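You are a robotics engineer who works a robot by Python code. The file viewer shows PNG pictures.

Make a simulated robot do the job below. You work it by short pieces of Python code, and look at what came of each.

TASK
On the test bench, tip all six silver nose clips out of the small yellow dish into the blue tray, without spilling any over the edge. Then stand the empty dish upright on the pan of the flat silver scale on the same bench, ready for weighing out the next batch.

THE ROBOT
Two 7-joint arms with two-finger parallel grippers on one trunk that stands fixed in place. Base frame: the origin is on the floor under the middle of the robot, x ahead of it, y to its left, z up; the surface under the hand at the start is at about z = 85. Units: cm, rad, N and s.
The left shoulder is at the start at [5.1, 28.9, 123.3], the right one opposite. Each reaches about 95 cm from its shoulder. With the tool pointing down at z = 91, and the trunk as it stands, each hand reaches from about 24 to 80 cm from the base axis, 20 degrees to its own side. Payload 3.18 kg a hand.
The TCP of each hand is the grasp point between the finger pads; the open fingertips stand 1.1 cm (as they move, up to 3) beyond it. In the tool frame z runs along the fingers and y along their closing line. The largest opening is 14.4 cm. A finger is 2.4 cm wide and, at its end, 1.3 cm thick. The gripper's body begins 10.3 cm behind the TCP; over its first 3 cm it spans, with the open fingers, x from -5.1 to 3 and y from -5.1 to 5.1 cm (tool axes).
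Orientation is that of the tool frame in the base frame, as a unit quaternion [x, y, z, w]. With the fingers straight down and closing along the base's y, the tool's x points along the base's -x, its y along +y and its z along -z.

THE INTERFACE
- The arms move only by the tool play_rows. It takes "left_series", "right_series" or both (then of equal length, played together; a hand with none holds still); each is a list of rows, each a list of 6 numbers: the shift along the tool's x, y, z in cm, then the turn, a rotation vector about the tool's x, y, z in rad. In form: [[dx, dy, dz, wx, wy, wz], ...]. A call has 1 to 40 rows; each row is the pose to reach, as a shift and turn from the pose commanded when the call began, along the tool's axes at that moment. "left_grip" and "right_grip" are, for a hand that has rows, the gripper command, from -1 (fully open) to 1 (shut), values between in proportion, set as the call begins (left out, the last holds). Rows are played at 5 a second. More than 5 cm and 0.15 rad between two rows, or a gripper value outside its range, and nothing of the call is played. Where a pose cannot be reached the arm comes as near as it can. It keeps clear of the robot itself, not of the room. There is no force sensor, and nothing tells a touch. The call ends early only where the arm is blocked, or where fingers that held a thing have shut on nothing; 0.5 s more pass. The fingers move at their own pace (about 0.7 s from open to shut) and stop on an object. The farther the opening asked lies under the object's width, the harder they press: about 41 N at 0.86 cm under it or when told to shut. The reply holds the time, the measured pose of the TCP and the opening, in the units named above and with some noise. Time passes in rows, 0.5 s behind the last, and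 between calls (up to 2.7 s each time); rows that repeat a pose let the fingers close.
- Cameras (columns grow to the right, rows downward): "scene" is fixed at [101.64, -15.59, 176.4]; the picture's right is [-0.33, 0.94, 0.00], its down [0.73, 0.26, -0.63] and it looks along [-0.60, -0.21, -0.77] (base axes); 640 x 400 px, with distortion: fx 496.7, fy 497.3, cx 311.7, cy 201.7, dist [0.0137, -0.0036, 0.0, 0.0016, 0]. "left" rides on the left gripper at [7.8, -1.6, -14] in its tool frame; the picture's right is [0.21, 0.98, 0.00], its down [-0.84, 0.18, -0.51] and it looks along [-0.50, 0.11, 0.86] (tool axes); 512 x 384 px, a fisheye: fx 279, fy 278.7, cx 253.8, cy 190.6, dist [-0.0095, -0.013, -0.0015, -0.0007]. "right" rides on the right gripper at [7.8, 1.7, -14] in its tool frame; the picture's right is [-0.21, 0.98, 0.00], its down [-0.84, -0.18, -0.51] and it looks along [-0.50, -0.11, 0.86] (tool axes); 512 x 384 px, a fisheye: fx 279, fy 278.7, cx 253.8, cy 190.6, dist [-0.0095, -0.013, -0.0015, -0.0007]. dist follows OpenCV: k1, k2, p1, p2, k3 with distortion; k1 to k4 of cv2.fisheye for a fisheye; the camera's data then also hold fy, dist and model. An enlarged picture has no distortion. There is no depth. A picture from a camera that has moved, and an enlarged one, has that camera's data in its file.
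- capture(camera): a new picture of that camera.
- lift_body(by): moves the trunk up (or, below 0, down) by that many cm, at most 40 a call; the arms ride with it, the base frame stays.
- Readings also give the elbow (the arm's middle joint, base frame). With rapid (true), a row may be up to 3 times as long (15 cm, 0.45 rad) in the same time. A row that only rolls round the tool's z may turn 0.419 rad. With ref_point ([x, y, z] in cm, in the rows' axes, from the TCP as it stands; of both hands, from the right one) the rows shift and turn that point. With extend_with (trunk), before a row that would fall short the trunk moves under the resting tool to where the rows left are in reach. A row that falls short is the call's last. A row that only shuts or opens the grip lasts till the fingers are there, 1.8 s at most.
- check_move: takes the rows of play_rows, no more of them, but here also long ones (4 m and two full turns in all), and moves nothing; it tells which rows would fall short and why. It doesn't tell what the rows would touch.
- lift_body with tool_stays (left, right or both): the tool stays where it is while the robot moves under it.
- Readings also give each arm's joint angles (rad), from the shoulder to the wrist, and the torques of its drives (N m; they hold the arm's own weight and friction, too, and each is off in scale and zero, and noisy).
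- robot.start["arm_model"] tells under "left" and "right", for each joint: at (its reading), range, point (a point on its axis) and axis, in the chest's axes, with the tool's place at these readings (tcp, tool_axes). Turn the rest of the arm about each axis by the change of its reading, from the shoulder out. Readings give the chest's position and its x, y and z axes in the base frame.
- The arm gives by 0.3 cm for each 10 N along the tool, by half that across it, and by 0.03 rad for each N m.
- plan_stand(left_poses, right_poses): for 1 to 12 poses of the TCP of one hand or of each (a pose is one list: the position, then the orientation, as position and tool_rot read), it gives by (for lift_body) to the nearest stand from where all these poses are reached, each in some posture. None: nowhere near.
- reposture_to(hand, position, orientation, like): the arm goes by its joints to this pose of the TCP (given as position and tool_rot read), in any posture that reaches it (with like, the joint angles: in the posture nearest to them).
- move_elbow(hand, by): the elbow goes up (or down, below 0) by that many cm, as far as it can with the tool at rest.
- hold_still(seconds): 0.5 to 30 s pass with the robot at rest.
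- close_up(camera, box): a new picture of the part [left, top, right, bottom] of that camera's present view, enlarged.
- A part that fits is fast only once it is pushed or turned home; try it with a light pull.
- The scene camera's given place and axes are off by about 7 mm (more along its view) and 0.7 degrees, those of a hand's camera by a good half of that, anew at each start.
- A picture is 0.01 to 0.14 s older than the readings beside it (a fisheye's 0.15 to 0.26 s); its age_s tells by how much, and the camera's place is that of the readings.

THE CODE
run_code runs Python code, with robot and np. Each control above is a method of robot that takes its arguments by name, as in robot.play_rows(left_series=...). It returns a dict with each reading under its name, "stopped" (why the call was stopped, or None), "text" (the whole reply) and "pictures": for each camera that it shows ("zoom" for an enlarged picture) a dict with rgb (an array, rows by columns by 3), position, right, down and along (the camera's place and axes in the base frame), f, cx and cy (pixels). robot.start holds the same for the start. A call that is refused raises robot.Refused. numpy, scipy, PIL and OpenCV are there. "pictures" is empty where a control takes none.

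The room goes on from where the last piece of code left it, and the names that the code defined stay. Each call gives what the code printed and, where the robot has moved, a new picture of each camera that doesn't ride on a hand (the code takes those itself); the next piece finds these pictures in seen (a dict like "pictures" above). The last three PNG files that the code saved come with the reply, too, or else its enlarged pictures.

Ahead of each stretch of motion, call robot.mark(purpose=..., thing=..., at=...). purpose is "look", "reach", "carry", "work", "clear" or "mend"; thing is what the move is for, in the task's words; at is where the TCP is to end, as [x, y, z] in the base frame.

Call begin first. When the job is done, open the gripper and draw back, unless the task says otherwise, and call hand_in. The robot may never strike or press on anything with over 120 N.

Request:
begin()

```text
The code runs in /workdir/runs/start0.
time_s: 0.0
left_position: [41.94, -1.05, 127.3]
left_tool_rot: [0.0, 1.0, 0.0, 0.0]
left_width: 14.41
left_joint angles: [2.236, 0.143, -1.557, 1.492, -1.656, 2.126, -2.47]
left_joint torques: [17.74, 4.73, 10.71, -4.5, 0.14, -0.27, -0.25]
left_elbow: [34.08, 31.01, 145.73]
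right_position: [33.28, -46.24, 127.92]
right_tool_rot: [0.0, 1.0, 0.001, 0.0]
right_width: 14.37
right_joint angles: [0.276, 2.26, 0.141, 1.951, -1.484, 2.079, 2.819]
right_joint torques: [5.91, 12.72, 7.02, -6.37, -0.01, 0.1, 0.01]
right_elbow: [1.96, -56.69, 146.97]
trunk travel left (down, up): [-31.2, 5.7]
chest position: [3.1, 0.04, 123.29]
chest axes: [[1.0, 0.0002, -0.0056], [-0.0002, 1.0, 0.0], [0.0056, 0.0, 1.0]]
at 0 s; pictures: scene
```

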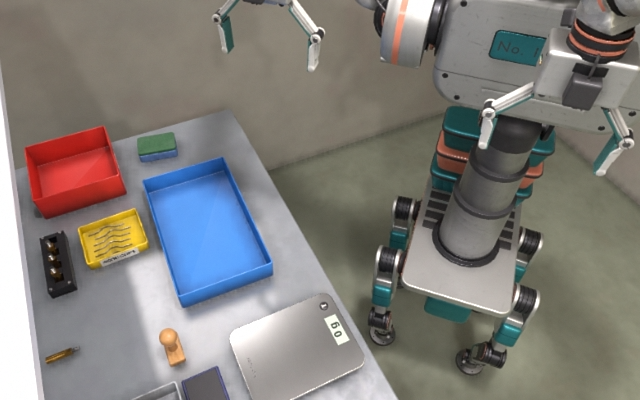

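```python
import json
from PIL import Image
print({k:(v if k not in('pictures',) else list(v.keys())) for k,v in robot.start.items()})
def sv(p,n): Image.fromarray(p['rgb']).save(n)
r=robot.close_up(camera='scene',box=[60,190,180,280]); print(r['text']); Z1=r['pictures']['zoom']; sv(Z1,'z1.png')
print({k:v for k,v in Z1.items() if k!='rgb'},Z1['rgb'].shape)
r=robot.capture(camera='left'); L0=r['pictures']['left']; sv(L0,'l0.png')
r=robot.capture(camera='right'); R0=r['pictures']['right']; sv(R0,'r0.png')
print({k:v for k,v in R0.items() if k!='rgb'})
```

```text
{'stopped': None, 'text': 'time_s: 0.0\nleft_position: [41.94, -1.05, 127.3]\nleft_tool_rot: [0.0, 1.0, 0.0, 0.0]\nleft_width: 14.41\nleft_joint angles: [2.236, 0.143, -1.557, 1.492, -1.656, 2.126, -2.47]\nleft_joint torques: [17.74, 4.73, 10.71, -4.5, 0.14, -0.27, -0.25]\nleft_elbow: [34.08, 31.01, 145.73]\nright_position: [33.28, -46.24, 127.92]\nright_tool_rot: [0.0, 1.0, 0.001, 0.0]\nright_width: 14.37\nright_joint angles: [0.276, 2.26, 0.141, 1.951, -1.484, 2.079, 2.819]\nright_joint torques: [5.91, 12.72, 7.02, -6.37, -0.01, 0.1, 0.01]\nright_elbow: [1.96, -56.69, 146.97]\ntrunk travel left (down, up): [-31.2, 5.7]\nchest position: [3.1, 0.04, 123.29]\nchest axes: [[1.0, 0.0002, -0.0056], [-0.0002, 1.0, 0.0], [0.0056, 0.0, 1.0]]', 'time_s': 0.0, 'left_position': [41.94, -1.05, 127.3], 'left_tool_rot': [0.0, 1.0, 0.0, 0.0], 'left_width': 14.41, 'left_joint angles': [2.236, 0.143, -1.557, 1.492, -1.656, 2.126, -2.47], 'left_joint torques': [17.74, 4.73, 10.71, -4.5, 0.14, -0.27, -0.25], 'left_elbow': [34.08, 31.01, 145.73], 'right_position': [33.28, -46.24, 127.92], 'right_tool_rot': [0.0, 1.0, 0.001, 0.0], 'right_width': 14.37, 'right_joint angles': [0.276, 2.26, 0.141, 1.951, -1.484, 2.079, 2.819], 'right_joint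 torques': [5.91, 12.72, 7.02, -6.37, -0.01, 0.1, 0.01], 'right_elbow': [1.96, -56.69, 146.97], 'trunk travel left (down, up)': [-31.2, 5.7], 'chest position': [3.1, 0.04, 123.29], 'chest axes': [[1.0, 0.0002, -0.0056], [-0.0002, 1.0, 0.0], [0.0056, 0.0, 1.0]], 'pictures': ['scene', 'right', 'left'], 'arm_model': {'left': {'at': [2.23489, 0.14347, -1.55631, 1.49313, -1.65614, 2.12599, -2.46912], 'range': [[-1.15192, 2.96706], [-0.40143, 2.56563], [-2.56563, 2.56563], [0.03491, 2.51327], [-2.86234, 2.86234], [-2.86234, 2.86234], [-3.00197, 3.00197]], 'point': [[2.0, 21.56, 0.0], [2.0, 28.86, 0.0], [10.51, 30.42, 6.66], [30.69, 30.97, 22.52], [34.86, 21.16, 25.97], [38.6, -1.12, 29.32], [38.63, -1.13, 23.82]], 'axis': [[0.0, -1.0, 0.0], [-0.6164, 0.0, 0.7875], [-0.7794, -0.143, -0.61], [0.6179, -0.0144, -0.7861], [-0.1638, 0.9755, -0.1466], [0.5359, 0.6783, 0.5027], [-0.0055, 0.0007, 1.0]], 'slides': [False, False, False, False, False, False, False], 'tcp': [38.74, -1.14, 4.22], 'tool_axes': [[-1.0, -0.0011, -0.0055], [-0.0011, 1.0, -0.0007], [0.0055, -0.0007, -1.0]]}, 'right': {'at': [0.27489, 2.26055, 0.14224, 1.95145, -1.48423, 2.07851, 2.81888], 'range': [[-1.15192, 2.96706], [-0.40143, 2.56563], [-2.56563, 2.56563], [0.03491, 2.51327], [-2.86234, 2.86234], [-2.86234, 2.86234], [-3.00197, 3.00197]], 'point': [[2.0, -21.57, 0.0], [2.0, -28.86, 0.0], [0.12, -37.28, 6.69], [-1.4, -56.66, 23.46], [9.07, -54.81, 26.96], [30.12, -46.35, 29.69], [30.15, -46.35, 24.19]], 'axis': [[0.0, -1.0, 0.0], [-0.9624, 0.0, -0.2715], [-0.1728, -0.7714, 0.6125], [-0.3437, 0.63, 0.6964], [0.9212, 0.3704, 0.1196], [0.2775, 0.8213, -0.4984], [0.0056, 0.0003, -1.0]], 'slides': [False, False, False, False, False, False, False], 'tcp': [30.26, -46.34, 4.59], 'tool_axes': [[-1.0, 0.0001, -0.0056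], [0.0001, 1.0, 0.0003], [0.0056, 0.0003, -1.0]]}}}
4.42 times; it has an f, cx and cy of its own
{'position': array([101.64, -15.59, 176.4 ]), 'right': array([-0.3316,  0.9434,  0.    ]), 'down': array([ 0.7304,  0.2567, -0.6329]), 'along': array([-0.5971, -0.2099, -0.7742]), 'f': 2194.0, 'cx': 1166.4, 'cy': 51.5, 'age_s': 0.031} (397, 640, 3)
{'position': array([ 25.51, -44.69, 141.78]), 'right': array([2.096e-01, 9.778e-01, 4.000e-04]), 'down': array([ 0.8424, -0.1808,  0.5075]), 'along': array([ 0.4964, -0.1061, -0.8616]), 'f': 279.0, 'cx': 253.8, 'cy': 190.6, 'fy': 278.7, 'dist': array([-0.0095, -0.013 , -0.0015, -0.0007]), 'model': 'fisheye', 'age_s': 0.22}
at 0 s; pictures: z1.png, l0.png, r0.png
```

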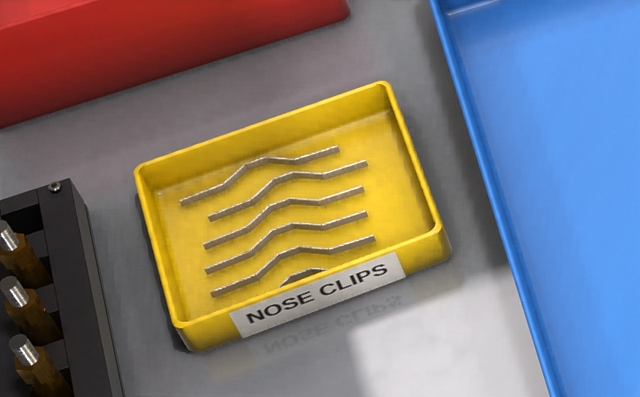

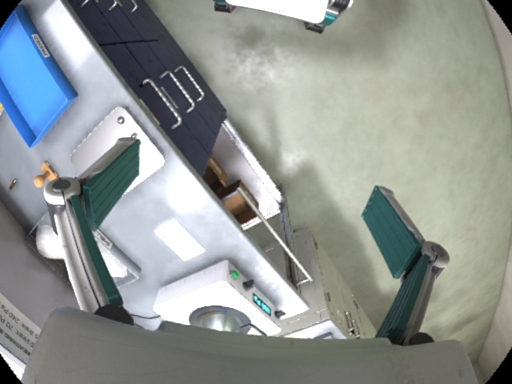

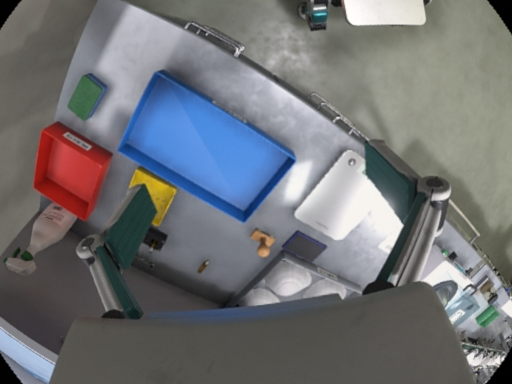

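```python
import cv2
from scipy.spatial.transform import Rotation as Rot
def ray(p,u,v):
    K=np.array([[p['f'],0,p['cx']],[0,p.get('fy',p['f']),p['cy']],[0,0,1.]])
    pt=np.array([[[u,v]]],float)
    if p.get('model')=='fisheye':
        x,y=cv2.fisheye.undistortPoints(pt,K,np.array(p['dist'],float))[0,0]
    elif 'dist' in p:
        x,y=cv2.undistortPoints(pt,K,np.array(p['dist'],float))[0,0]
    else:
        x,y=(u-p['cx'])/p['f'],(v-p['cy'])/p['f']
    d=x*np.array(p['right'])+y*np.array(p['down'])+np.array(p['along'])
    return np.array(p['position'],float),d/np.linalg.norm(d)
def onz(p,u,v,z):
    o,d=ray(p,u,v); return o+d*(z-o[2])/d[2]
def tri(*obs):
    A=np.zeros((3,3));b=np.zeros(3);rs=[]
    for p,u,v in obs:
        o,d=ray(p,u,v);M=np.eye(3)-np.outer(d,d);A+=M;b+=M@o;rs.append((o,M))
    X=np.linalg.solve(A,b)
    return X,[round(float(np.linalg.norm(M@(X-o))),2) for o,M in rs]
def proj(p,X):
    X=np.atleast_2d(X)-np.array(p['position'])
    c=np.stack([X@p['right'],X@p['down'],X@p['along']],1)
    K=np.array([[p['f'],0,p['cx']],[0,p.get('fy',p['f']),p['cy']],[0,0,1.]])
    if p.get('model')=='fisheye':
        return cv2.fisheye.projectPoints(c[None],np.zeros(3),np.zeros(3),K,np.array(p['dist'],float))[0][0]
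    return cv2.projectPoints(c,np.zeros(3),np.zeros(3),K,np.array(p.get('dist',np.zeros(5)),float))[0][:,0]
np.set_printoptions(precision=2,suppress=True)
S0=robot.capture(camera='scene')['pictures']['scene']
r=robot.close_up(camera='right',box=[100,140,220,260]); ZR1=r['pictures']['zoom']; sv(ZR1,'zr1.png'); print(r['text'])
r=robot.close_up(camera='scene',box=[210,280,380,400]); Z2=r['pictures']['zoom']; sv(Z2,'z2.png')
r=robot.close_up(camera='scene',box=[20,130,300,320]); Z3=r['pictures']['zoom']; sv(Z3,'z3.png')
print({k:v for k,v in ZR1.items() if k!='rgb'})
```

```text
3.58 times; it has an f, cx and cy of its own
{'position': array([ 25.51, -44.69, 141.78]), 'right': array([0.21, 0.98, 0.  ]), 'down': array([ 0.84, -0.18,  0.51]), 'along': array([ 0.5 , -0.11, -0.86]), 'f': 999.2, 'cx': 633.6, 'cy': 215.7, 'age_s': 0.22}
at 0 s; pictures: zr1.png, z2.png, z3.png
```

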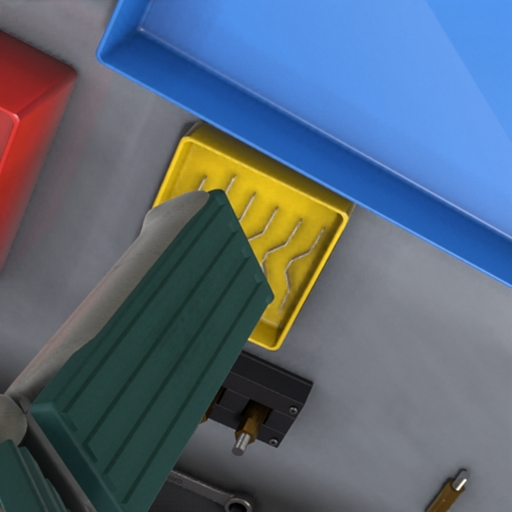

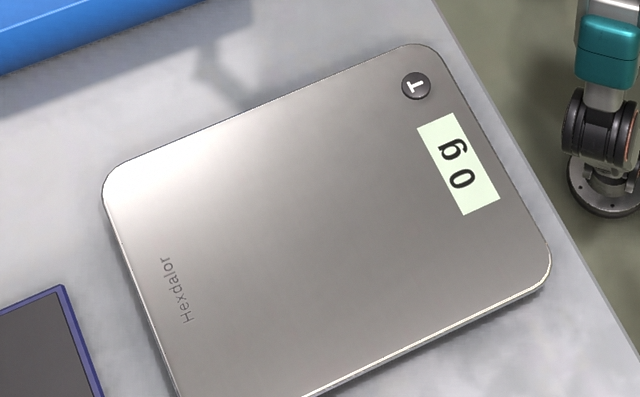

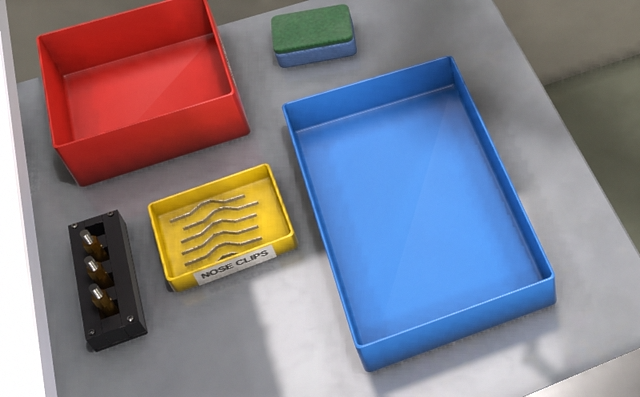

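```python
for n,a,b in [('B',(387,82),(185,136)),('C',(441,230),(348,214)),('D',(178,328),(274,350))]:
    print(n,tri((Z1,*a),(ZR1,*b)))
for z in (87.5,88,88.5):
  print(z,[onz(Z1,*a,z) for a in [(135,167),(387,81),(442,230),(178,329)]])
r=robot.close_up(camera='right',box=[105,55,315,235]); ZR2=r['pictures']['zoom']; sv(ZR2,'zr2.png')
r=robot.close_up(camera='right',box=[235,130,405,280]); ZR3=r['pictures']['zoom']; sv(ZR3,'zr3.png')
r=robot.close_up(camera='right',box=[0,110,240,330]); ZR4=r['pictures']['zoom']; sv(ZR4,'zr4.png')
```

```text
B (array([ 46.79, -78.6 ,  84.73]), [0.31, 0.31])
C (array([ 54.31, -70.53,  85.01]), [0.44, 0.44])
D (array([ 63.73, -79.47,  85.24]), [0.36, 0.36])
87.5 [array([ 57.3 , -86.03,  87.5 ]), array([ 48.32, -77.1 ,  87.5 ]), array([ 55.54, -69.48,  87.5 ]), array([ 64.66, -78.28,  87.5 ])]
88 [array([ 57.55, -85.64,  88.  ]), array([ 48.62, -76.76,  88.  ]), array([ 55.8 , -69.17,  88.  ]), array([ 64.87, -77.93,  88.  ])]
88.5 [array([ 57.8 , -85.24,  88.5 ]), array([ 48.92, -76.41,  88.5 ]), array([ 56.06, -68.87,  88.5 ]), array([ 65.08, -77.58,  88.5 ])]
at 0 s; pictures: zr2.png, zr3.png, zr4.png
```

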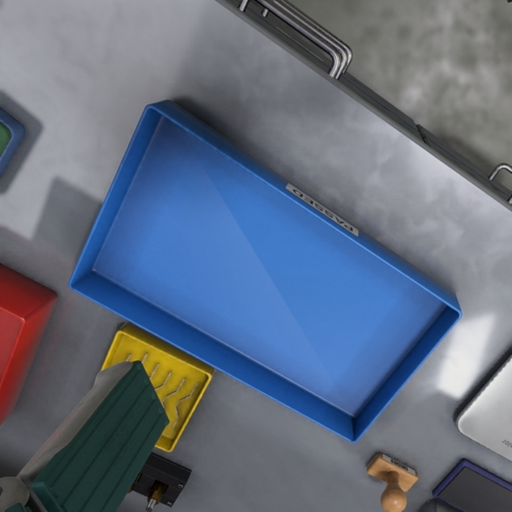

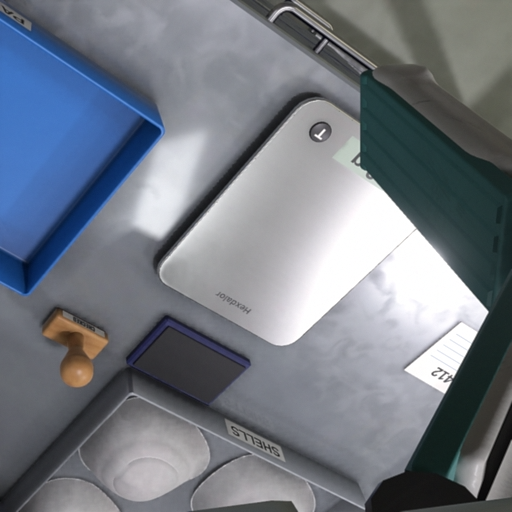

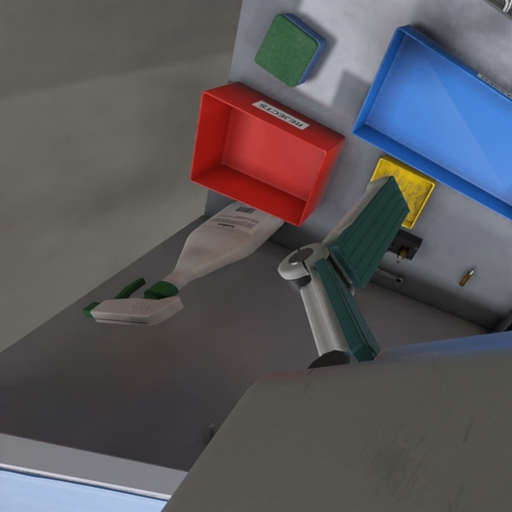

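```python
pairs=[('trayFL top',(Z3,284,105),(ZR2,71,285)),('trayFR top',(Z3,451,56),(ZR2,148,105)),('trayNR top',(Z3,554,275),(ZR2,461,312)),('trayNL top',(Z3,360,346),(ZR2,354,441)),
('T',(Z2,416,86),(ZR3,320,132)),('Hex',(Z2,177,290),(ZR3,234,302)),('pad',(Z2,63,286),(ZR3,167,317)),
('B',(Z1,387,82),(ZR1,185,136)),('C',(Z1,441,230),(ZR1,348,214)),('D',(Z1,178,328),(ZR1,274,350)),
('screw',(Z3,130,319),(ZR1,294,410)),('screw2',(Z3,92,332),(ZR1,274,442))]
for n,a,b in pairs: print(n,tri(a,b))
r=robot.close_up(camera='left',box=[0,0,200,200]); ZL1=r['pictures']['zoom']; sv(ZL1,'zl1.png')
r=robot.close_up(camera='scene',box=[0,0,320,200]); Z4=r['pictures']['zoom']; sv(Z4,'z4.png')
r=robot.close_up(camera='scene',box=[0,200,320,400]); Z5=r['pictures']['zoom']; sv(Z5,'z5.png')
```

```text
trayFL top (array([ 40.09, -79.83,  87.13]), [0.37, 0.37])
trayFR top (array([ 26.15, -65.46,  86.68]), [0.36, 0.36])
trayNR top (array([ 51.24, -41.45,  87.88]), [0.61, 0.61])
trayNL top (array([ 64.96, -55.89,  88.05]), [0.46, 0.46])
T (array([ 55.78, -28.35,  85.03]), [0.71, 0.71])
Hex (array([ 72.4 , -37.  ,  85.13]), [0.66, 0.66])
pad (array([ 73.97, -43.57,  83.82]), [0.62, 0.62])
B (array([ 46.79, -78.6 ,  84.73]), [0.31, 0.31])
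C (array([ 54.31, -70.53,  85.01]), [0.44, 0.44])
D (array([ 63.73, -79.47,  85.24]), [0.36, 0.36])
screw (array([ 69.  , -80.  ,  85.72]), [0.44, 0.44])
screw2 (array([ 71.53, -82.53,  85.87]), [0.41, 0.41])
at 0 s; pictures: zl1.png, z4.png, z5.png
```

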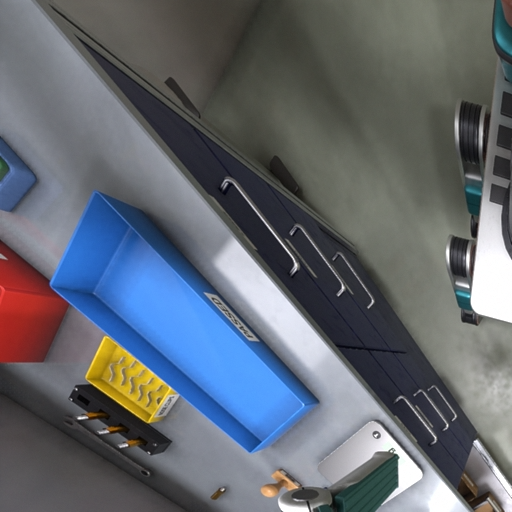

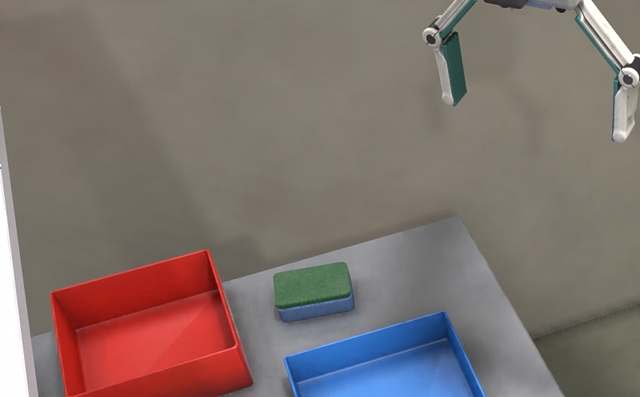

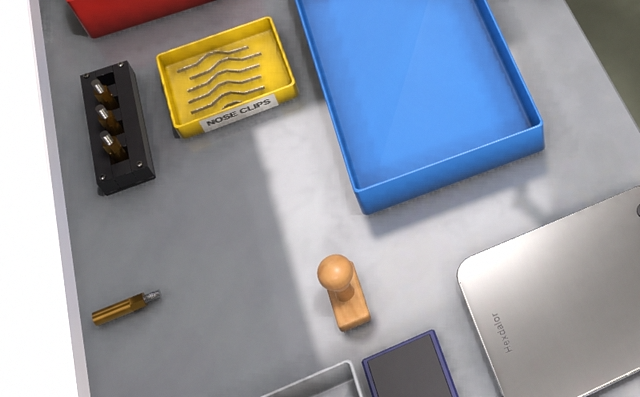

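```python
r=robot.close_up(camera='left',box=[0,0,110,160]); ZL2=r['pictures']['zoom']; sv(ZL2,'zl2.png')
r=robot.close_up(camera='left',box=[0,90,180,230]); ZL3=r['pictures']['zoom']; sv(ZL3,'zl3.png')
r=robot.close_up(camera='left',box=[0,150,200,384]); ZL4=r['pictures']['zoom']; sv(ZL4,'zl4.png')
```

```text
at 0 s; pictures: zl2.png, zl3.png, zl4.png
```

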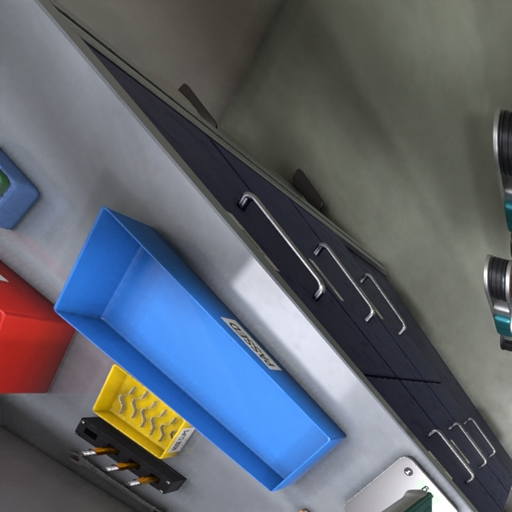

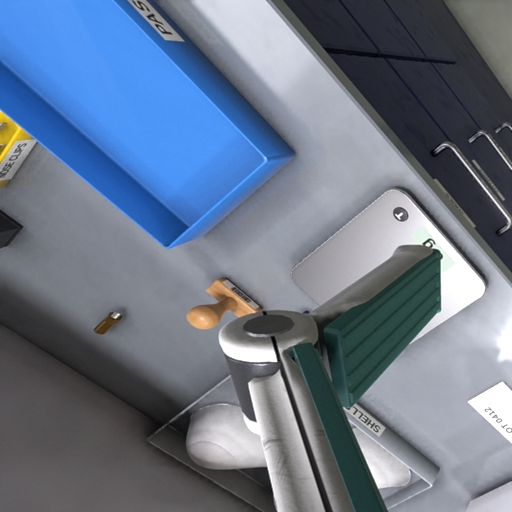

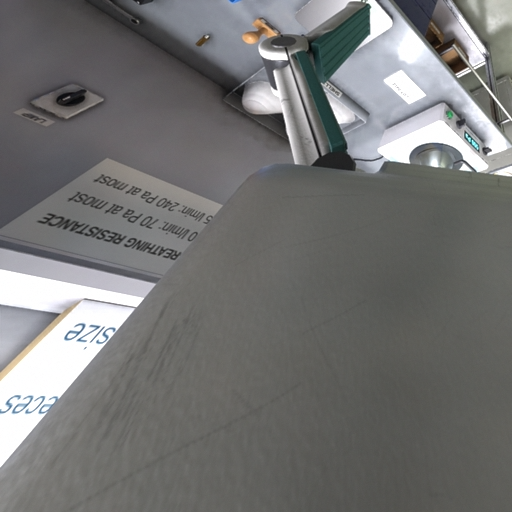

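```python
def up(p,n,s=2,box=None):
    im=Image.fromarray(p['rgb'])
    if box: im=im.crop(box)
    im.resize((int(im.width*s),int(im.height*s)),Image.BICUBIC).save(n)
up(R0,'a.png',2.5);up(L0,'b.png',2.5);up(S0,'c.png',2)
```

```text
at 0 s; pictures: a.png, b.png, c.png
```

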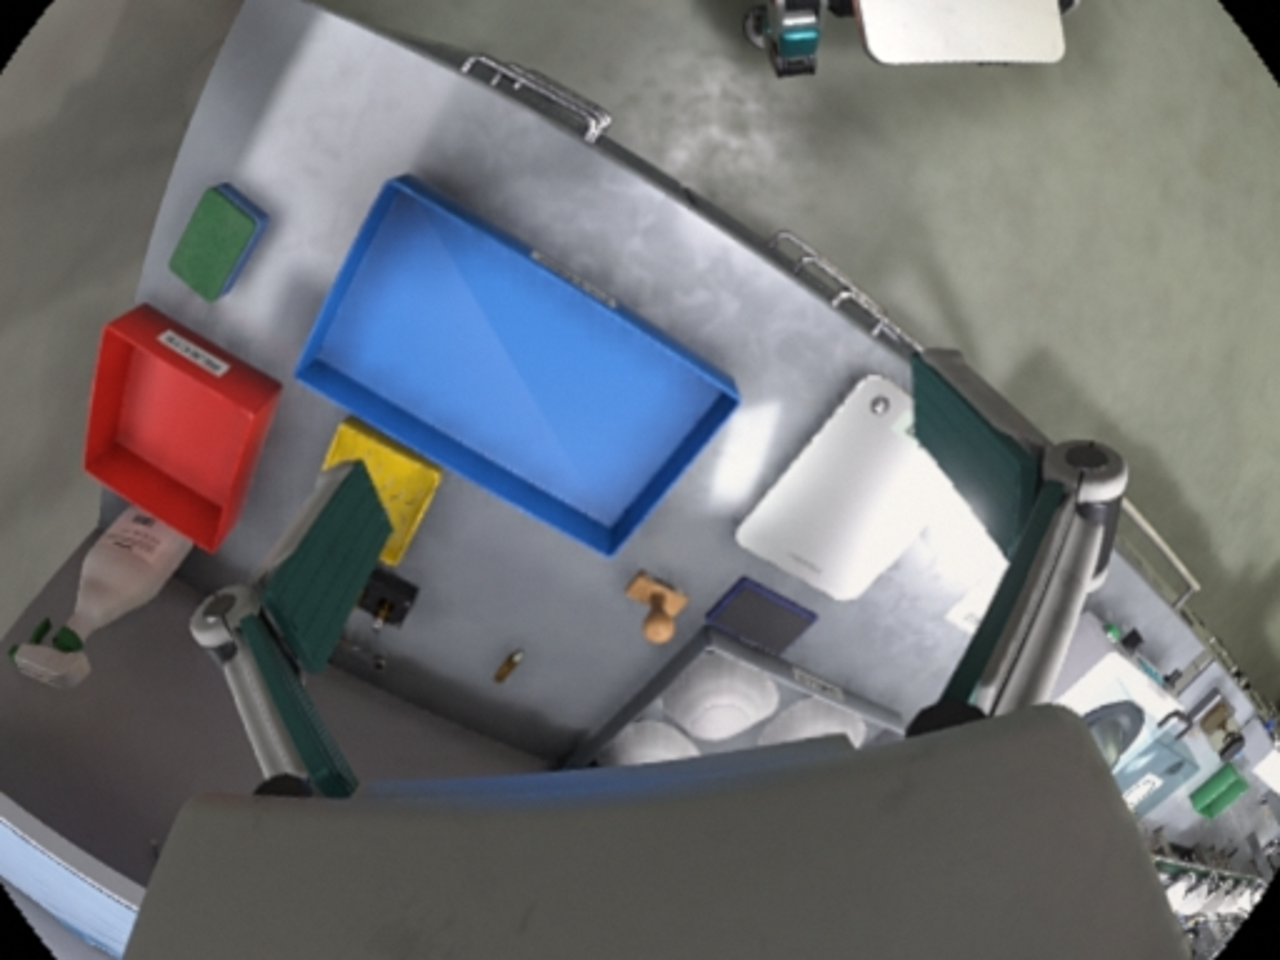

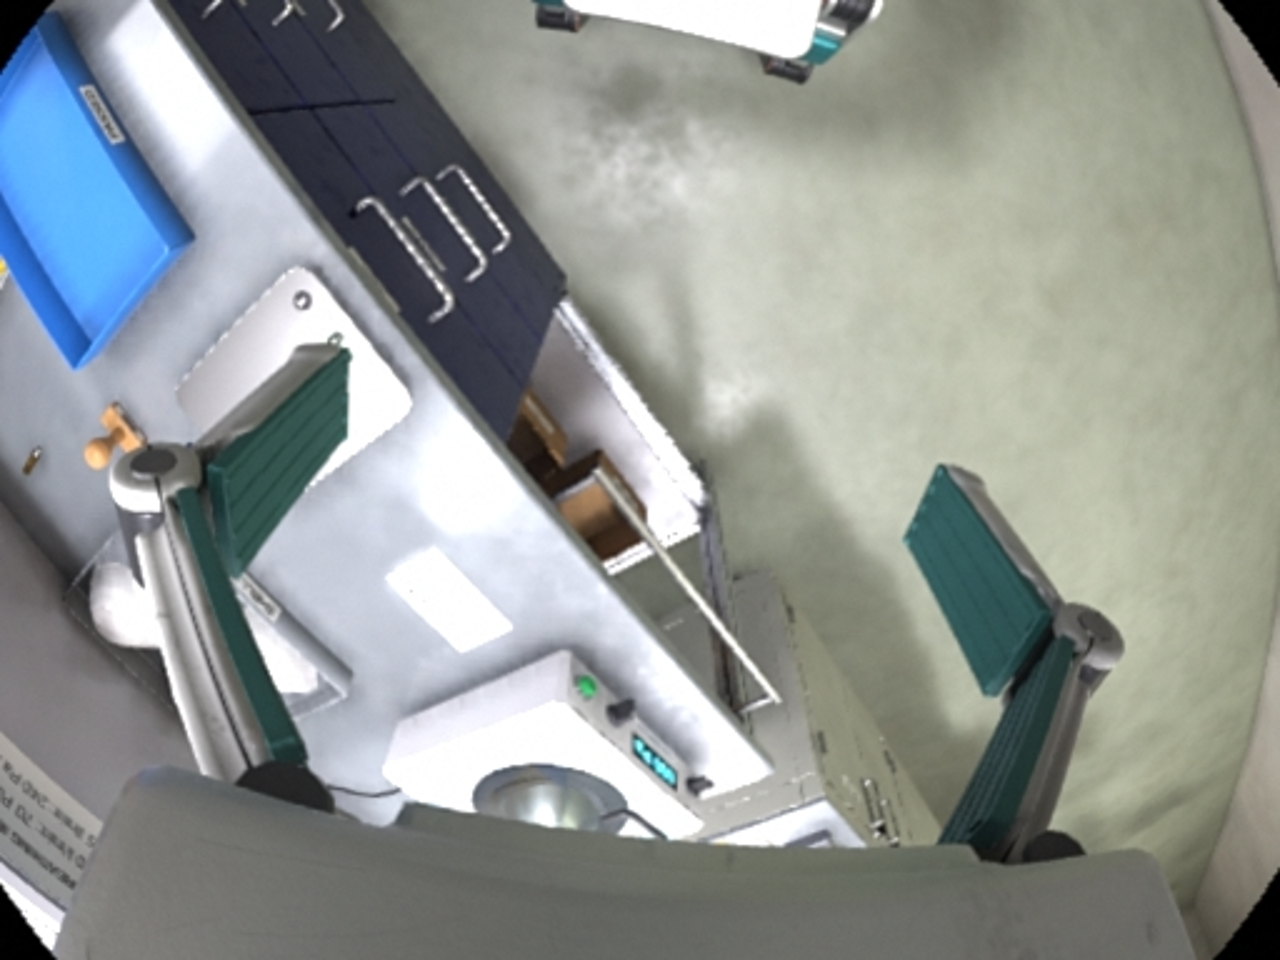

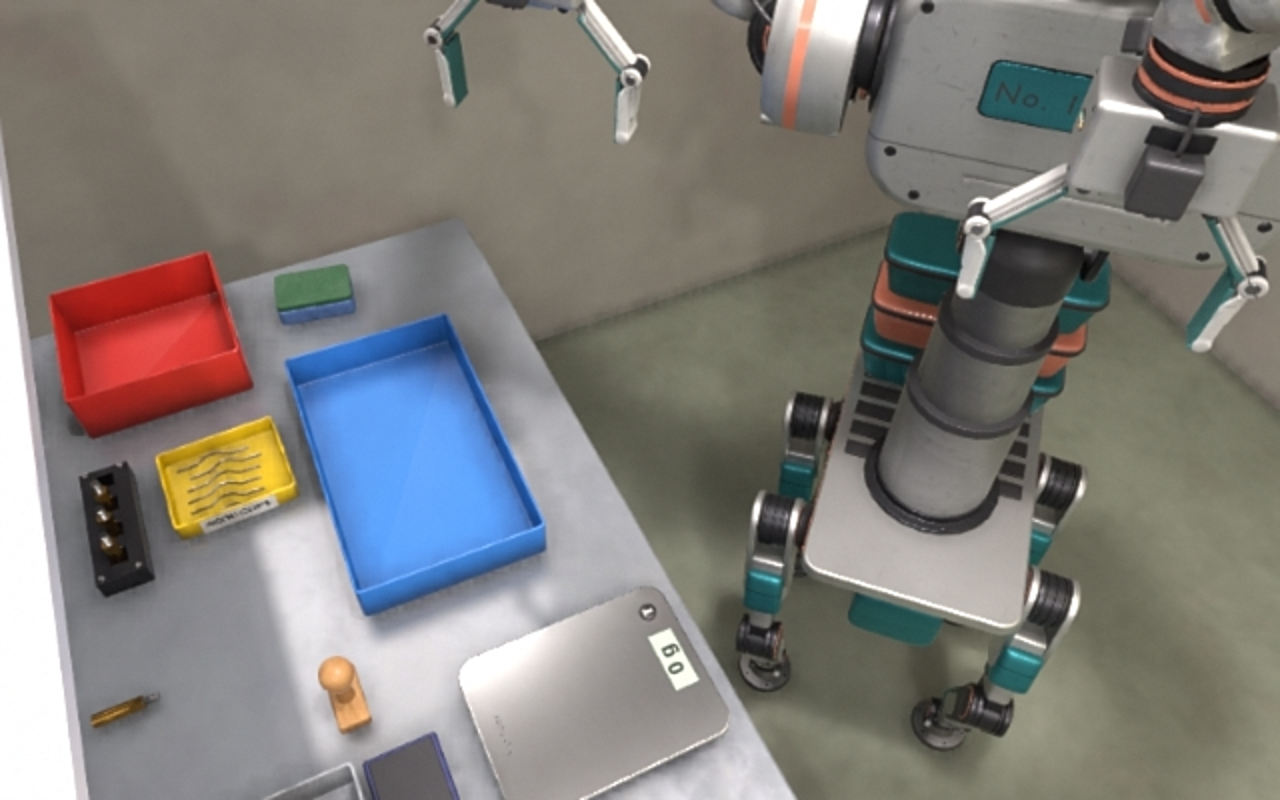

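```python
from PIL import ImageDraw
def zoom_at(cam,base,X,half):
    u,v=proj(base,X)[0]
    H,W=base['rgb'].shape[:2]
    l=min(max(u-half,0),W-2*half); t=min(max(v-half,0),H-2*half)
    return robot.close_up(camera=cam,box=[int(l),int(t),int(l+2*half),int(t+2*half)])['pictures']['zoom']
def montage(items,name,w=40,s=6,cols=5):
    n=len(items); rows=(n+cols-1)//cols
    M=Image.new('RGB',(cols*w*s,rows*w*s))
    for i,(lab,p,u,v) in enumerate(items):
        A=np.array([[s,0,-(u-w/2)*s],[0,s,-(v-w/2)*s]],float)
        im=Image.fromarray(cv2.warpAffine(p['rgb'],A,(w*s,w*s),flags=cv2.INTER_CUBIC))
        d=ImageDraw.Draw(im); c=w*s/2
        for k in range(-15,16,5):
            for m in range(-15,16,5): d.point((c+k*s,c+m*s),fill=(255,0,255))
        d.line((c-5,c,c+5,c),fill=(255,0,0)); d.line((c,c-5,c,c+5),fill=(255,0,0)); d.text((2,2),f'{lab} {u:.1f},{v:.1f}',fill=(255,255,255)); d.rectangle((0,0,w*s-1,w*s-1),outline=(0,0,0))
        M.paste(im,((i%cols)*w*s,(i//cols)*w*s))
    M.save(name)
OB={'tFL':[('s',Z3,284,105),('r',ZR2,71,285),('l',ZL2,54,307)],
'tFR':[('s',Z3,451,56),('r',ZR2,148,105),('l',ZL2,103,207)],
'tNR':[('s',Z3,554,275),('r',ZR2,461,312),('l',ZL3,267,160)],
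'tNL':[('s',Z3,360,346),('r',ZR2,354,441),('l',ZL3,167,248)],
'T':[('s',Z2,416,86),('r',ZR3,320,132),('l',ZL3,401,214)],
'A':[('s',Z1,136,168),('l',ZL2,93,409)],
'B':[('s',Z1,387,82),('r',ZR1,185,136),('l',ZL2,114,365)],
'C':[('s',Z1,441,230),('r',ZR1,348,214)],
'D':[('s',Z1,178,328),('r',ZR1,274,350),('l',ZL2,161,457)],
'knob':[('s',Z5,335,272),('r',ZR3,77,371),('l',ZL3,202,317)],
}
montage([(k+c,p,u,v) for k,o in OB.items() for c,p,u,v in o],'m.png',cols=6,s=5)
```

```text
at 0 s; pictures: m.png
```

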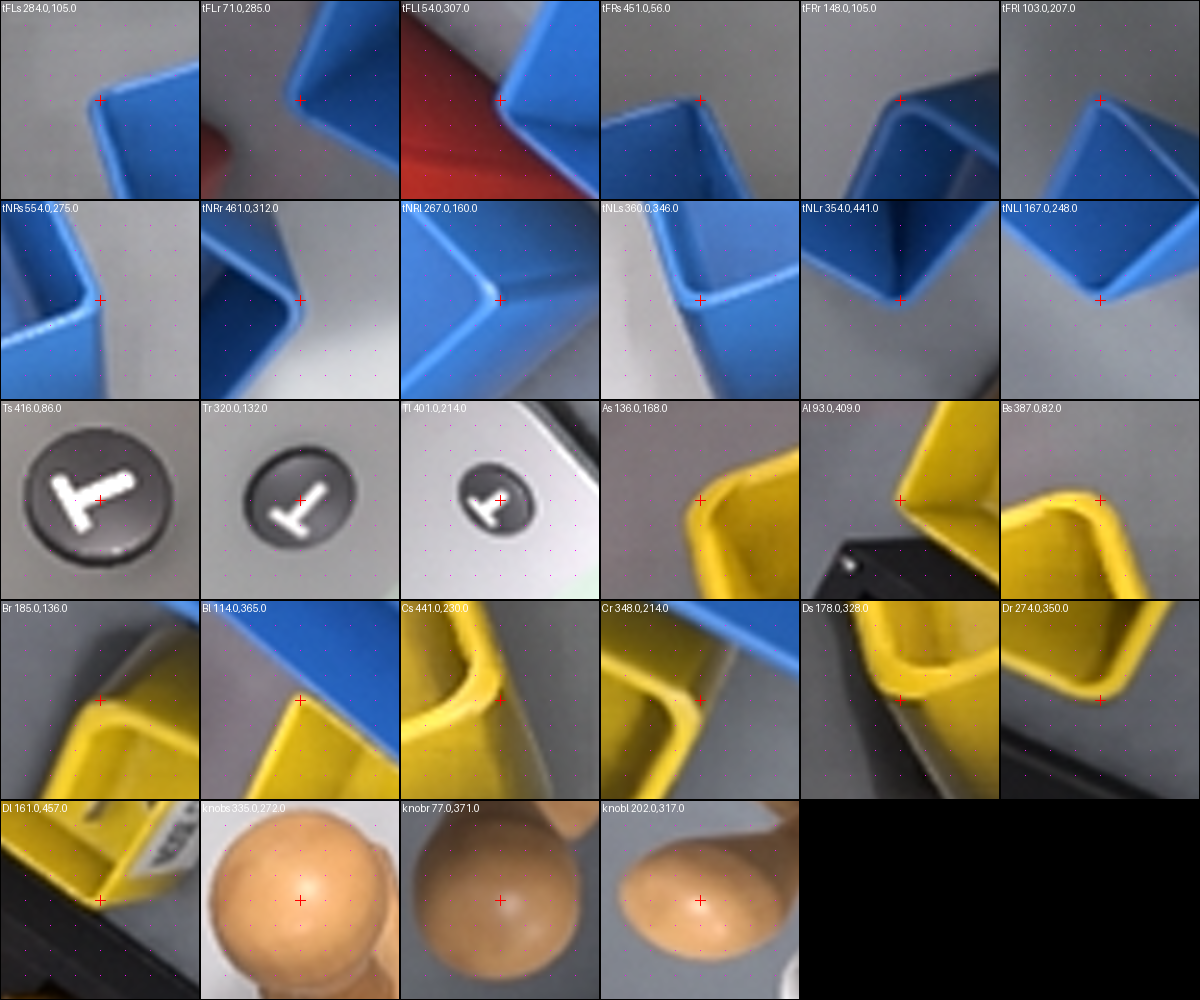

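```python
from scipy.optimize import least_squares
OB={'tFL':[('s',Z3,283.5,105.7),('r',ZR2,70.2,284.7),('l',ZL2,54.3,307.8)],
'tFR':[('s',Z3,450.3,56.7),('r',ZR2,148,105.8),('l',ZL2,103,207.5)],
'tNR':[('s',Z3,551.8,275.8),('r',ZR2,460,313.5),('l',ZL3,265,159)],
'tNL':[('s',Z3,358.3,346),('r',ZR2,353.3,441),('l',ZL3,167,246.8)],
'T':[('s',Z2,415.7,85),('r',ZR3,320,131.8),('l',ZL3,400.2,214)],
'A':[('s',Z1,137,169),('l',ZL2,93.7,409.7)],
'B':[('s',Z1,385.8,83.3),('r',ZR1,184.3,138.3),('l',ZL2,114.3,365)],
'C':[('s',Z1,437.7,228),('r',ZR1,345.3,215.5)],
'D':[('s',Z1,177.5,323.8),('r',ZR1,274.3,348),('l',ZL2,160,457.3)],
'knob':[('s',Z5,335,272),('r',ZR3,76.5,370),('l',ZL3,202.5,316.7)],
}
def corr(p,e):
    q=dict(p); M=np.stack([p['right'],p['down'],p['along']],1)
    q['position']=np.array(p['position'])+M@e[:3]
    M2=M@Rot.from_rotvec(e[3:]).as_matrix()
    q['right'],q['down'],q['along']=M2.T
    return q
SIG={'s':np.array([.4,.4,.7,.007,.007,.007]),'r':np.array([.22,.22,.35,.004,.004,.004]),'l':np.array([.22,.22,.35,.004,.004,.004])}
def BA(OB,level=(('tFL','tFR','tNR','tNL'),('A','B','C','D')),extra=None,sa=0.001):
    keys=list(OB); cams=['s','r','l']
    x0=np.concatenate([np.zeros(18)]+[tri(*[o[1:] for o in OB[k]])[0] for k in keys])
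    def un(x): return {c:x[6*i:6*i+6] for i,c in enumerate(cams)},{k:x[18+3*i:21+3*i] for i,k in enumerate(keys)}
    def f(x):
        E,P=un(x); r=[]
        for k in keys:
            for c,p,u,v in OB[k]:
                o,d=ray(corr(p,E[c]),u,v); w=P[k]-o; r+=list(np.cross(d,w/np.linalg.norm(w))/sa)
        for c in cams: r+=list(E[c]/SIG[c])
        for g in level:
            m=np.mean([P[k][2] for k in g]); r+=[(P[k][2]-m)/0.03 for k in g]
        if extra: r+=extra(E,P)
        return np.array(r)
    s=least_squares(f,x0); E,P=un(s.x); C=np.linalg.inv(s.jac.T@s.jac); sd=np.sqrt(np.diag(C))
    print('cost',s.cost)
    for c in cams: print(c,E[c][:3],np.degrees(E[c][3:]))
    for i,k in enumerate(keys): print(k,P[k],sd[18+3*i:21+3*i])
    return E,P
E,P=BA(OB)
for a,b in ['AB','BC','CD','DA',('tFL','tFR'),('tFR','tNR'),('tNR','tNL'),('tNL','tFL')]:
    d=P[b]-P[a]; print(a,b,np.linalg.norm(d),np.degrees(np.arctan2(d[1],d[0])))
```

```text
cost 12.51285014644657
s [ 0.26 -0.09 -0.04] [ 0.77  0.49 -0.3 ]
r [-0.07  0.01 -0.26] [-0.05 -0.08 -0.05]
l [-0.03  0.03  0.37] [-0.3  -0.13 -0.05]
tFL [ 39.32 -78.39  89.39] [0.26 0.46 0.44]
tFR [ 26.01 -64.34  89.4 ] [0.26 0.36 0.44]
tNR [ 50.44 -41.24  89.39] [0.24 0.25 0.44]
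tNL [ 63.87 -55.41  89.39] [0.31 0.32 0.44]
T [ 54.75 -28.18  86.42] [0.26 0.22 0.46]
A [ 55.11 -85.91  86.87] [0.31 0.53 0.48]
B [ 46.07 -77.38  86.87] [0.27 0.46 0.48]
C [ 53.3  -69.69  86.87] [0.28 0.41 0.48]
D [ 62.41 -78.32  86.87] [0.33 0.47 0.48]
knob [ 72.58 -52.46  90.76] [0.34 0.31 0.44]
A B 12.440301185740065 136.65331923784018
B C 10.550564906093689 46.722169993956406
C D 12.54546156254845 -43.432847611809585
D A 10.532097621035605 -133.84973547368935
tFL tFR 19.355826637305952 133.46991410205914
tFR tNR 33.63043698229421 43.39749361418724
tNR tNL 19.528099451354866 -46.55434410220222
tNL tFL 33.6228284464305 -136.89609135256404
at 0 s; pictures: none, as the robot has not moved
```

```python
cs=lambda p:corr(p,E['s']); cr=lambda p:corr(p,E['r']); cl=lambda p:corr(p,E['l'])
def below(p,u,v,X):
    o,d=ray(p,u,v); t=((X[:2]-o[:2])@d[:2])/(d[:2]@d[:2]); Q=o+t*d; return Q,np.linalg.norm(Q[:2]-X[:2])
print('dish bottom',below(cs(Z1),449,256,P['C']),below(cs(Z1),192,350,P['D']))
print('tray bottom',below(cs(Z3),555,301,P['tNR']),below(cs(Z3),367,371,P['tNL']),below(cl(ZL3),295,155,P['tNR']))
print('scale', [onz(cs(Z2),*a,86.3) for a in [(95,180),(427,35),(560,277),(302,396),(178,396)]])
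print('scale r',[onz(cr(ZR3),*a,86.3) for a in [(153,275),(310,92),(285,351),(415,230)]])
print('display',[onz(cs(Z2),*a,86.3) for a in [(417,127),(453,113),(500,198),(464,214)]])
print('red',tri((cs(Z3),215,-1),(cr(ZR4),203,91)),tri((cs(Z3),236,97),(cr(ZR4),331,153)),tri((cs(Z3),55,147),(cr(ZR4),298,226)))
print('rack',tri((cs(Z3),130,319),(cr(ZR1),294,410)),tri((cs(Z3),92,332),(cr(ZR1),274,442)),tri((cs(Z3),92,286),(cr(ZR1),238,451)))
def plane(p,a,b):
    o,d1=ray(p,*a);_,d2=ray(p,*b);n=np.cross(d1,d2);n/=np.linalg.norm(n);return n,n@o
n1,c1=plane(cs(S0),(1,60),(44,399)); n2,c2=plane(cr(ZR4),(0,433),(188,470)); 
uu=np.array([np.cos(np.radians(43.3)),np.sin(np.radians(43.3)),0])
print('shelf edge',np.linalg.solve(np.array([n1,n2,uu]),[c1,c2,uu@P['C']]),np.cross(n1,n2))
print('bench edge',[onz(cs(S0),*a,84.2) for a in [(230,110),(396,399)]])
AM=robot.start['arm_model']['right']
def fk(q,chest=np.array([3.1,0.04,123.29]),CA=np.array(robot.start['chest axes'])):
    R=np.eye(3);t=np.zeros(3);pts=[];axs=[]
    for i in range(7):
        a=np.array(AM['axis'][i]);a/=np.linalg.norm(a);p=np.array(AM['point'][i])
        pts.append(R@p+t);axs.append(R@a)
        Ri=Rot.from_rotvec(a*(q[i]-AM['at'][i])).as_matrix()
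        t=t+R@(p-Ri@p);R=R@Ri
    C=CA.T
    return chest+C@(R@np.array(AM['tcp'])+t),C@R@np.array(AM['tool_axes']).T,chest+np.array(pts)@C.T,np.array(axs)@C.T
q0=np.array(robot.start['right_joint angles']); print(fk(q0)[:3])
```

```text
dish bottom (array([ 53.29, -69.69,  84.53]), np.float64(0.005019551830586724)) (array([ 62.48, -78.36,  84.79]), np.float64(0.08010344950671977))
tray bottom (array([ 50.41, -41.17,  84.69]), np.float64(0.07391940938673068)) (array([ 63.92, -55.46,  84.64]), np.float64(0.06442837938328874)) (array([ 50.69, -41.13,  84.63]), np.float64(0.2647864415006101))
scale [array([ 66.79, -43.89,  86.3 ]), array([ 51.17, -28.64,  86.3 ]), array([ 63.34, -16.79,  86.3 ]), array([ 74.29, -28.11,  86.3 ]), array([ 76.5 , -34.36,  86.3 ])]
scale r [array([ 66.48, -43.83,  86.3 ]), array([ 51.09, -28.85,  86.3 ]), array([ 78.51, -32.2 ,  86.3 ]), array([ 66.47, -20.02,  86.3 ])]
display [array([ 57.3 , -27.26,  86.3 ]), array([ 55.71, -25.51,  86.3 ]), array([ 59.96, -21.3 ,  86.3 ]), array([ 61.59, -22.98,  86.3 ])]
red (array([ 27.93, -95.25,  91.36]), [0.81, 0.81]) (array([ 41.59, -82.57,  91.37]), [0.06, 0.06]) (array([ 54.38, -96.51,  91.49]), [0.02, 0.02])
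rack (array([ 67.75, -78.89,  87.25]), [0.02, 0.02]) (array([ 70.24, -81.39,  87.37]), [0.0, 0.0]) (array([ 67.42, -81.69,  91.19]), [0.09, 0.09])
shelf edge [ 60.38 -77.21 129.66] [-0.6  -0.59  0.01]
bench edge [array([  3.59, -73.44,  84.2 ]), array([ 67.03, -10.23,  84.2 ])]
(array([ 33.38, -46.31, 127.71]), array([[-1.,  0., -0.],
       [ 0.,  1.,  0.],
       [ 0.,  0., -1.]]), array([[  5.1 , -21.53, 123.28],
       [  5.11, -28.82, 123.28],
       [  3.26, -37.24, 129.97],
       [  1.82, -56.64, 146.74],
       [ 12.31, -54.8 , 150.18],
       [ 33.38, -46.35, 152.81],
       [ 33.38, -46.35, 147.31]]))
at 0 s; pictures: none, as the robot has not moved
```

```python
D=np.radians
def Rd(phi,al=0,ro=0): return Rot.from_euler('ZYX',[phi,al,ro],degrees=True).as_matrix()
def Tg(th):
    s,c=np.sin(D(th)),np.cos(D(th)); return np.array([[-c,0,-s],[0,1,0],[s,0,-c]]).T
def rows_from(p0,R0_,poses):
    return [[*map(float,R0_.T@(p-p0)),*map(float,Rot.from_matrix(R0_.T@R).as_rotvec())] for p,R in poses]
cur_p=np.array(robot.start['right_position']); cur_R=Rot.from_quat(robot.start['right_tool_rot']).as_matrix()
ZB=84.6
dc=np.mean([P[k] for k in 'ABCD'],0); dc[2]=ZB; dphi=-43.5
tc=np.mean([P[k] for k in ('tFL','tFR','tNR','tNL')],0); print(dc,tc)
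sc=np.array([66.75,-32.25,86.3])
def cand(th,php,phs):
    g=np.array([-1.8,0,2.9]); lip=np.array([6.4,0,2.35]); G=Tg(th)
    def at(o,R): return o+R@g,R@G
    h=np.array([np.cos(D(php)),np.sin(D(php)),0])
    ps=[at(dc+[0,0,12],Rd(dphi)),at(dc,Rd(dphi)),at(dc+[0,0,9],Rd(dphi))]
    ps.append(at(np.array([tc[0],tc[1],95]),Rd((dphi+php)/2)))
    for al,z in [(10,93),(45,91),(90,89),(115,89),(135,89)]:
        R=Rd(php,al); L=np.array([tc[0],tc[1],z])-3*h; ps.append(at(L-R@lip,R))
    for al,z in [(90,92),(30,96)]:
        R=Rd(php,al); L=np.array([tc[0],tc[1],z])-3*h; ps.append(at(L-R@lip,R))
    ps+= [at(sc+[0,0,8],Rd(phs)),at(sc,Rd(phs))]
    return ps
for th in (40,):
  for php,phs in [(43,45),(70,45),(100,45),(-137,-45),(-115,-45),(-160,-45)]:
    try:
        r=robot.check_move(right_series=rows_from(cur_p,cur_R,cand(th,php,phs))); print(th,php,phs,r['text'],'\n')
    except robot.Refused as e: print(th,php,'refused',e)
print(r.keys())
```

```text
[ 54.22 -77.83  84.6 ] [ 44.91 -59.84  89.39]
40 43 45 right hand would fall short: row 1, 2, 3, 4, 8, 9, 10 (row 1: joint 5, 7 at its end (1 is at the shoulder); short by 12.6 cm and 0.297 rad; another posture of the arm reaches the last pose; with extend_with the robot looks for a place from which the rows are in reach) 

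40 70 45 right hand would fall short: row 1, 2, 3, 4, 8, 9, 10 (row 1: joint 5, 7 at its end (1 is at the shoulder); short by 12.6 cm and 0.297 rad; another posture of the arm reaches the last pose; with extend_with the robot looks for a place from which the rows are in reach) 

40 100 45 right hand would fall short: row 1, 2, 3, 4, 7, 8, 9, 10 (row 1: joint 5, 7 at its end (1 is at the shoulder); short by 12.6 cm and 0.297 rad; another posture of the arm reaches the last pose; with extend_with the robot looks for a place from which the rows are in reach) 

40 -137 -45 right hand would fall short: row 1, 2, 3, 4, 5, 6, 7, 8, 9, 10, 11, 12, 13 (row 1: joint 5, 7 at its end (1 is at the shoulder); short by 12.6 cm and 0.297 rad; another posture of the arm reaches the last pose; with extend_with the robot looks for a place from which the rows are in reach) 

40 -115 -45 right hand would fall short: row 1, 2, 3, 4, 5, 6, 7, 8, 9, 10, 11, 12, 13 (row 1: joint 5, 7 at its end (1 is at the shoulder); short by 12.6 cm and 0.297 rad; another posture of the arm reaches the last pose; with extend_with the robot looks for a place from which the rows are in reach) 

40 -160 -45 right hand would fall short: row 1, 2, 3, 4, 5, 6, 7, 8, 9, 10, 11, 12, 13 (row 1: joint 5, 7 at its end (1 is at the shoulder); short by 12.6 cm and 0.297 rad; another posture of the arm reaches the last pose; with extend_with the robot looks for a place from which the rows are in reach) 

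dict_keys(['stopped', 'text', 'right hand would fall short', 'pictures'])
at 0 s; pictures: scene
```

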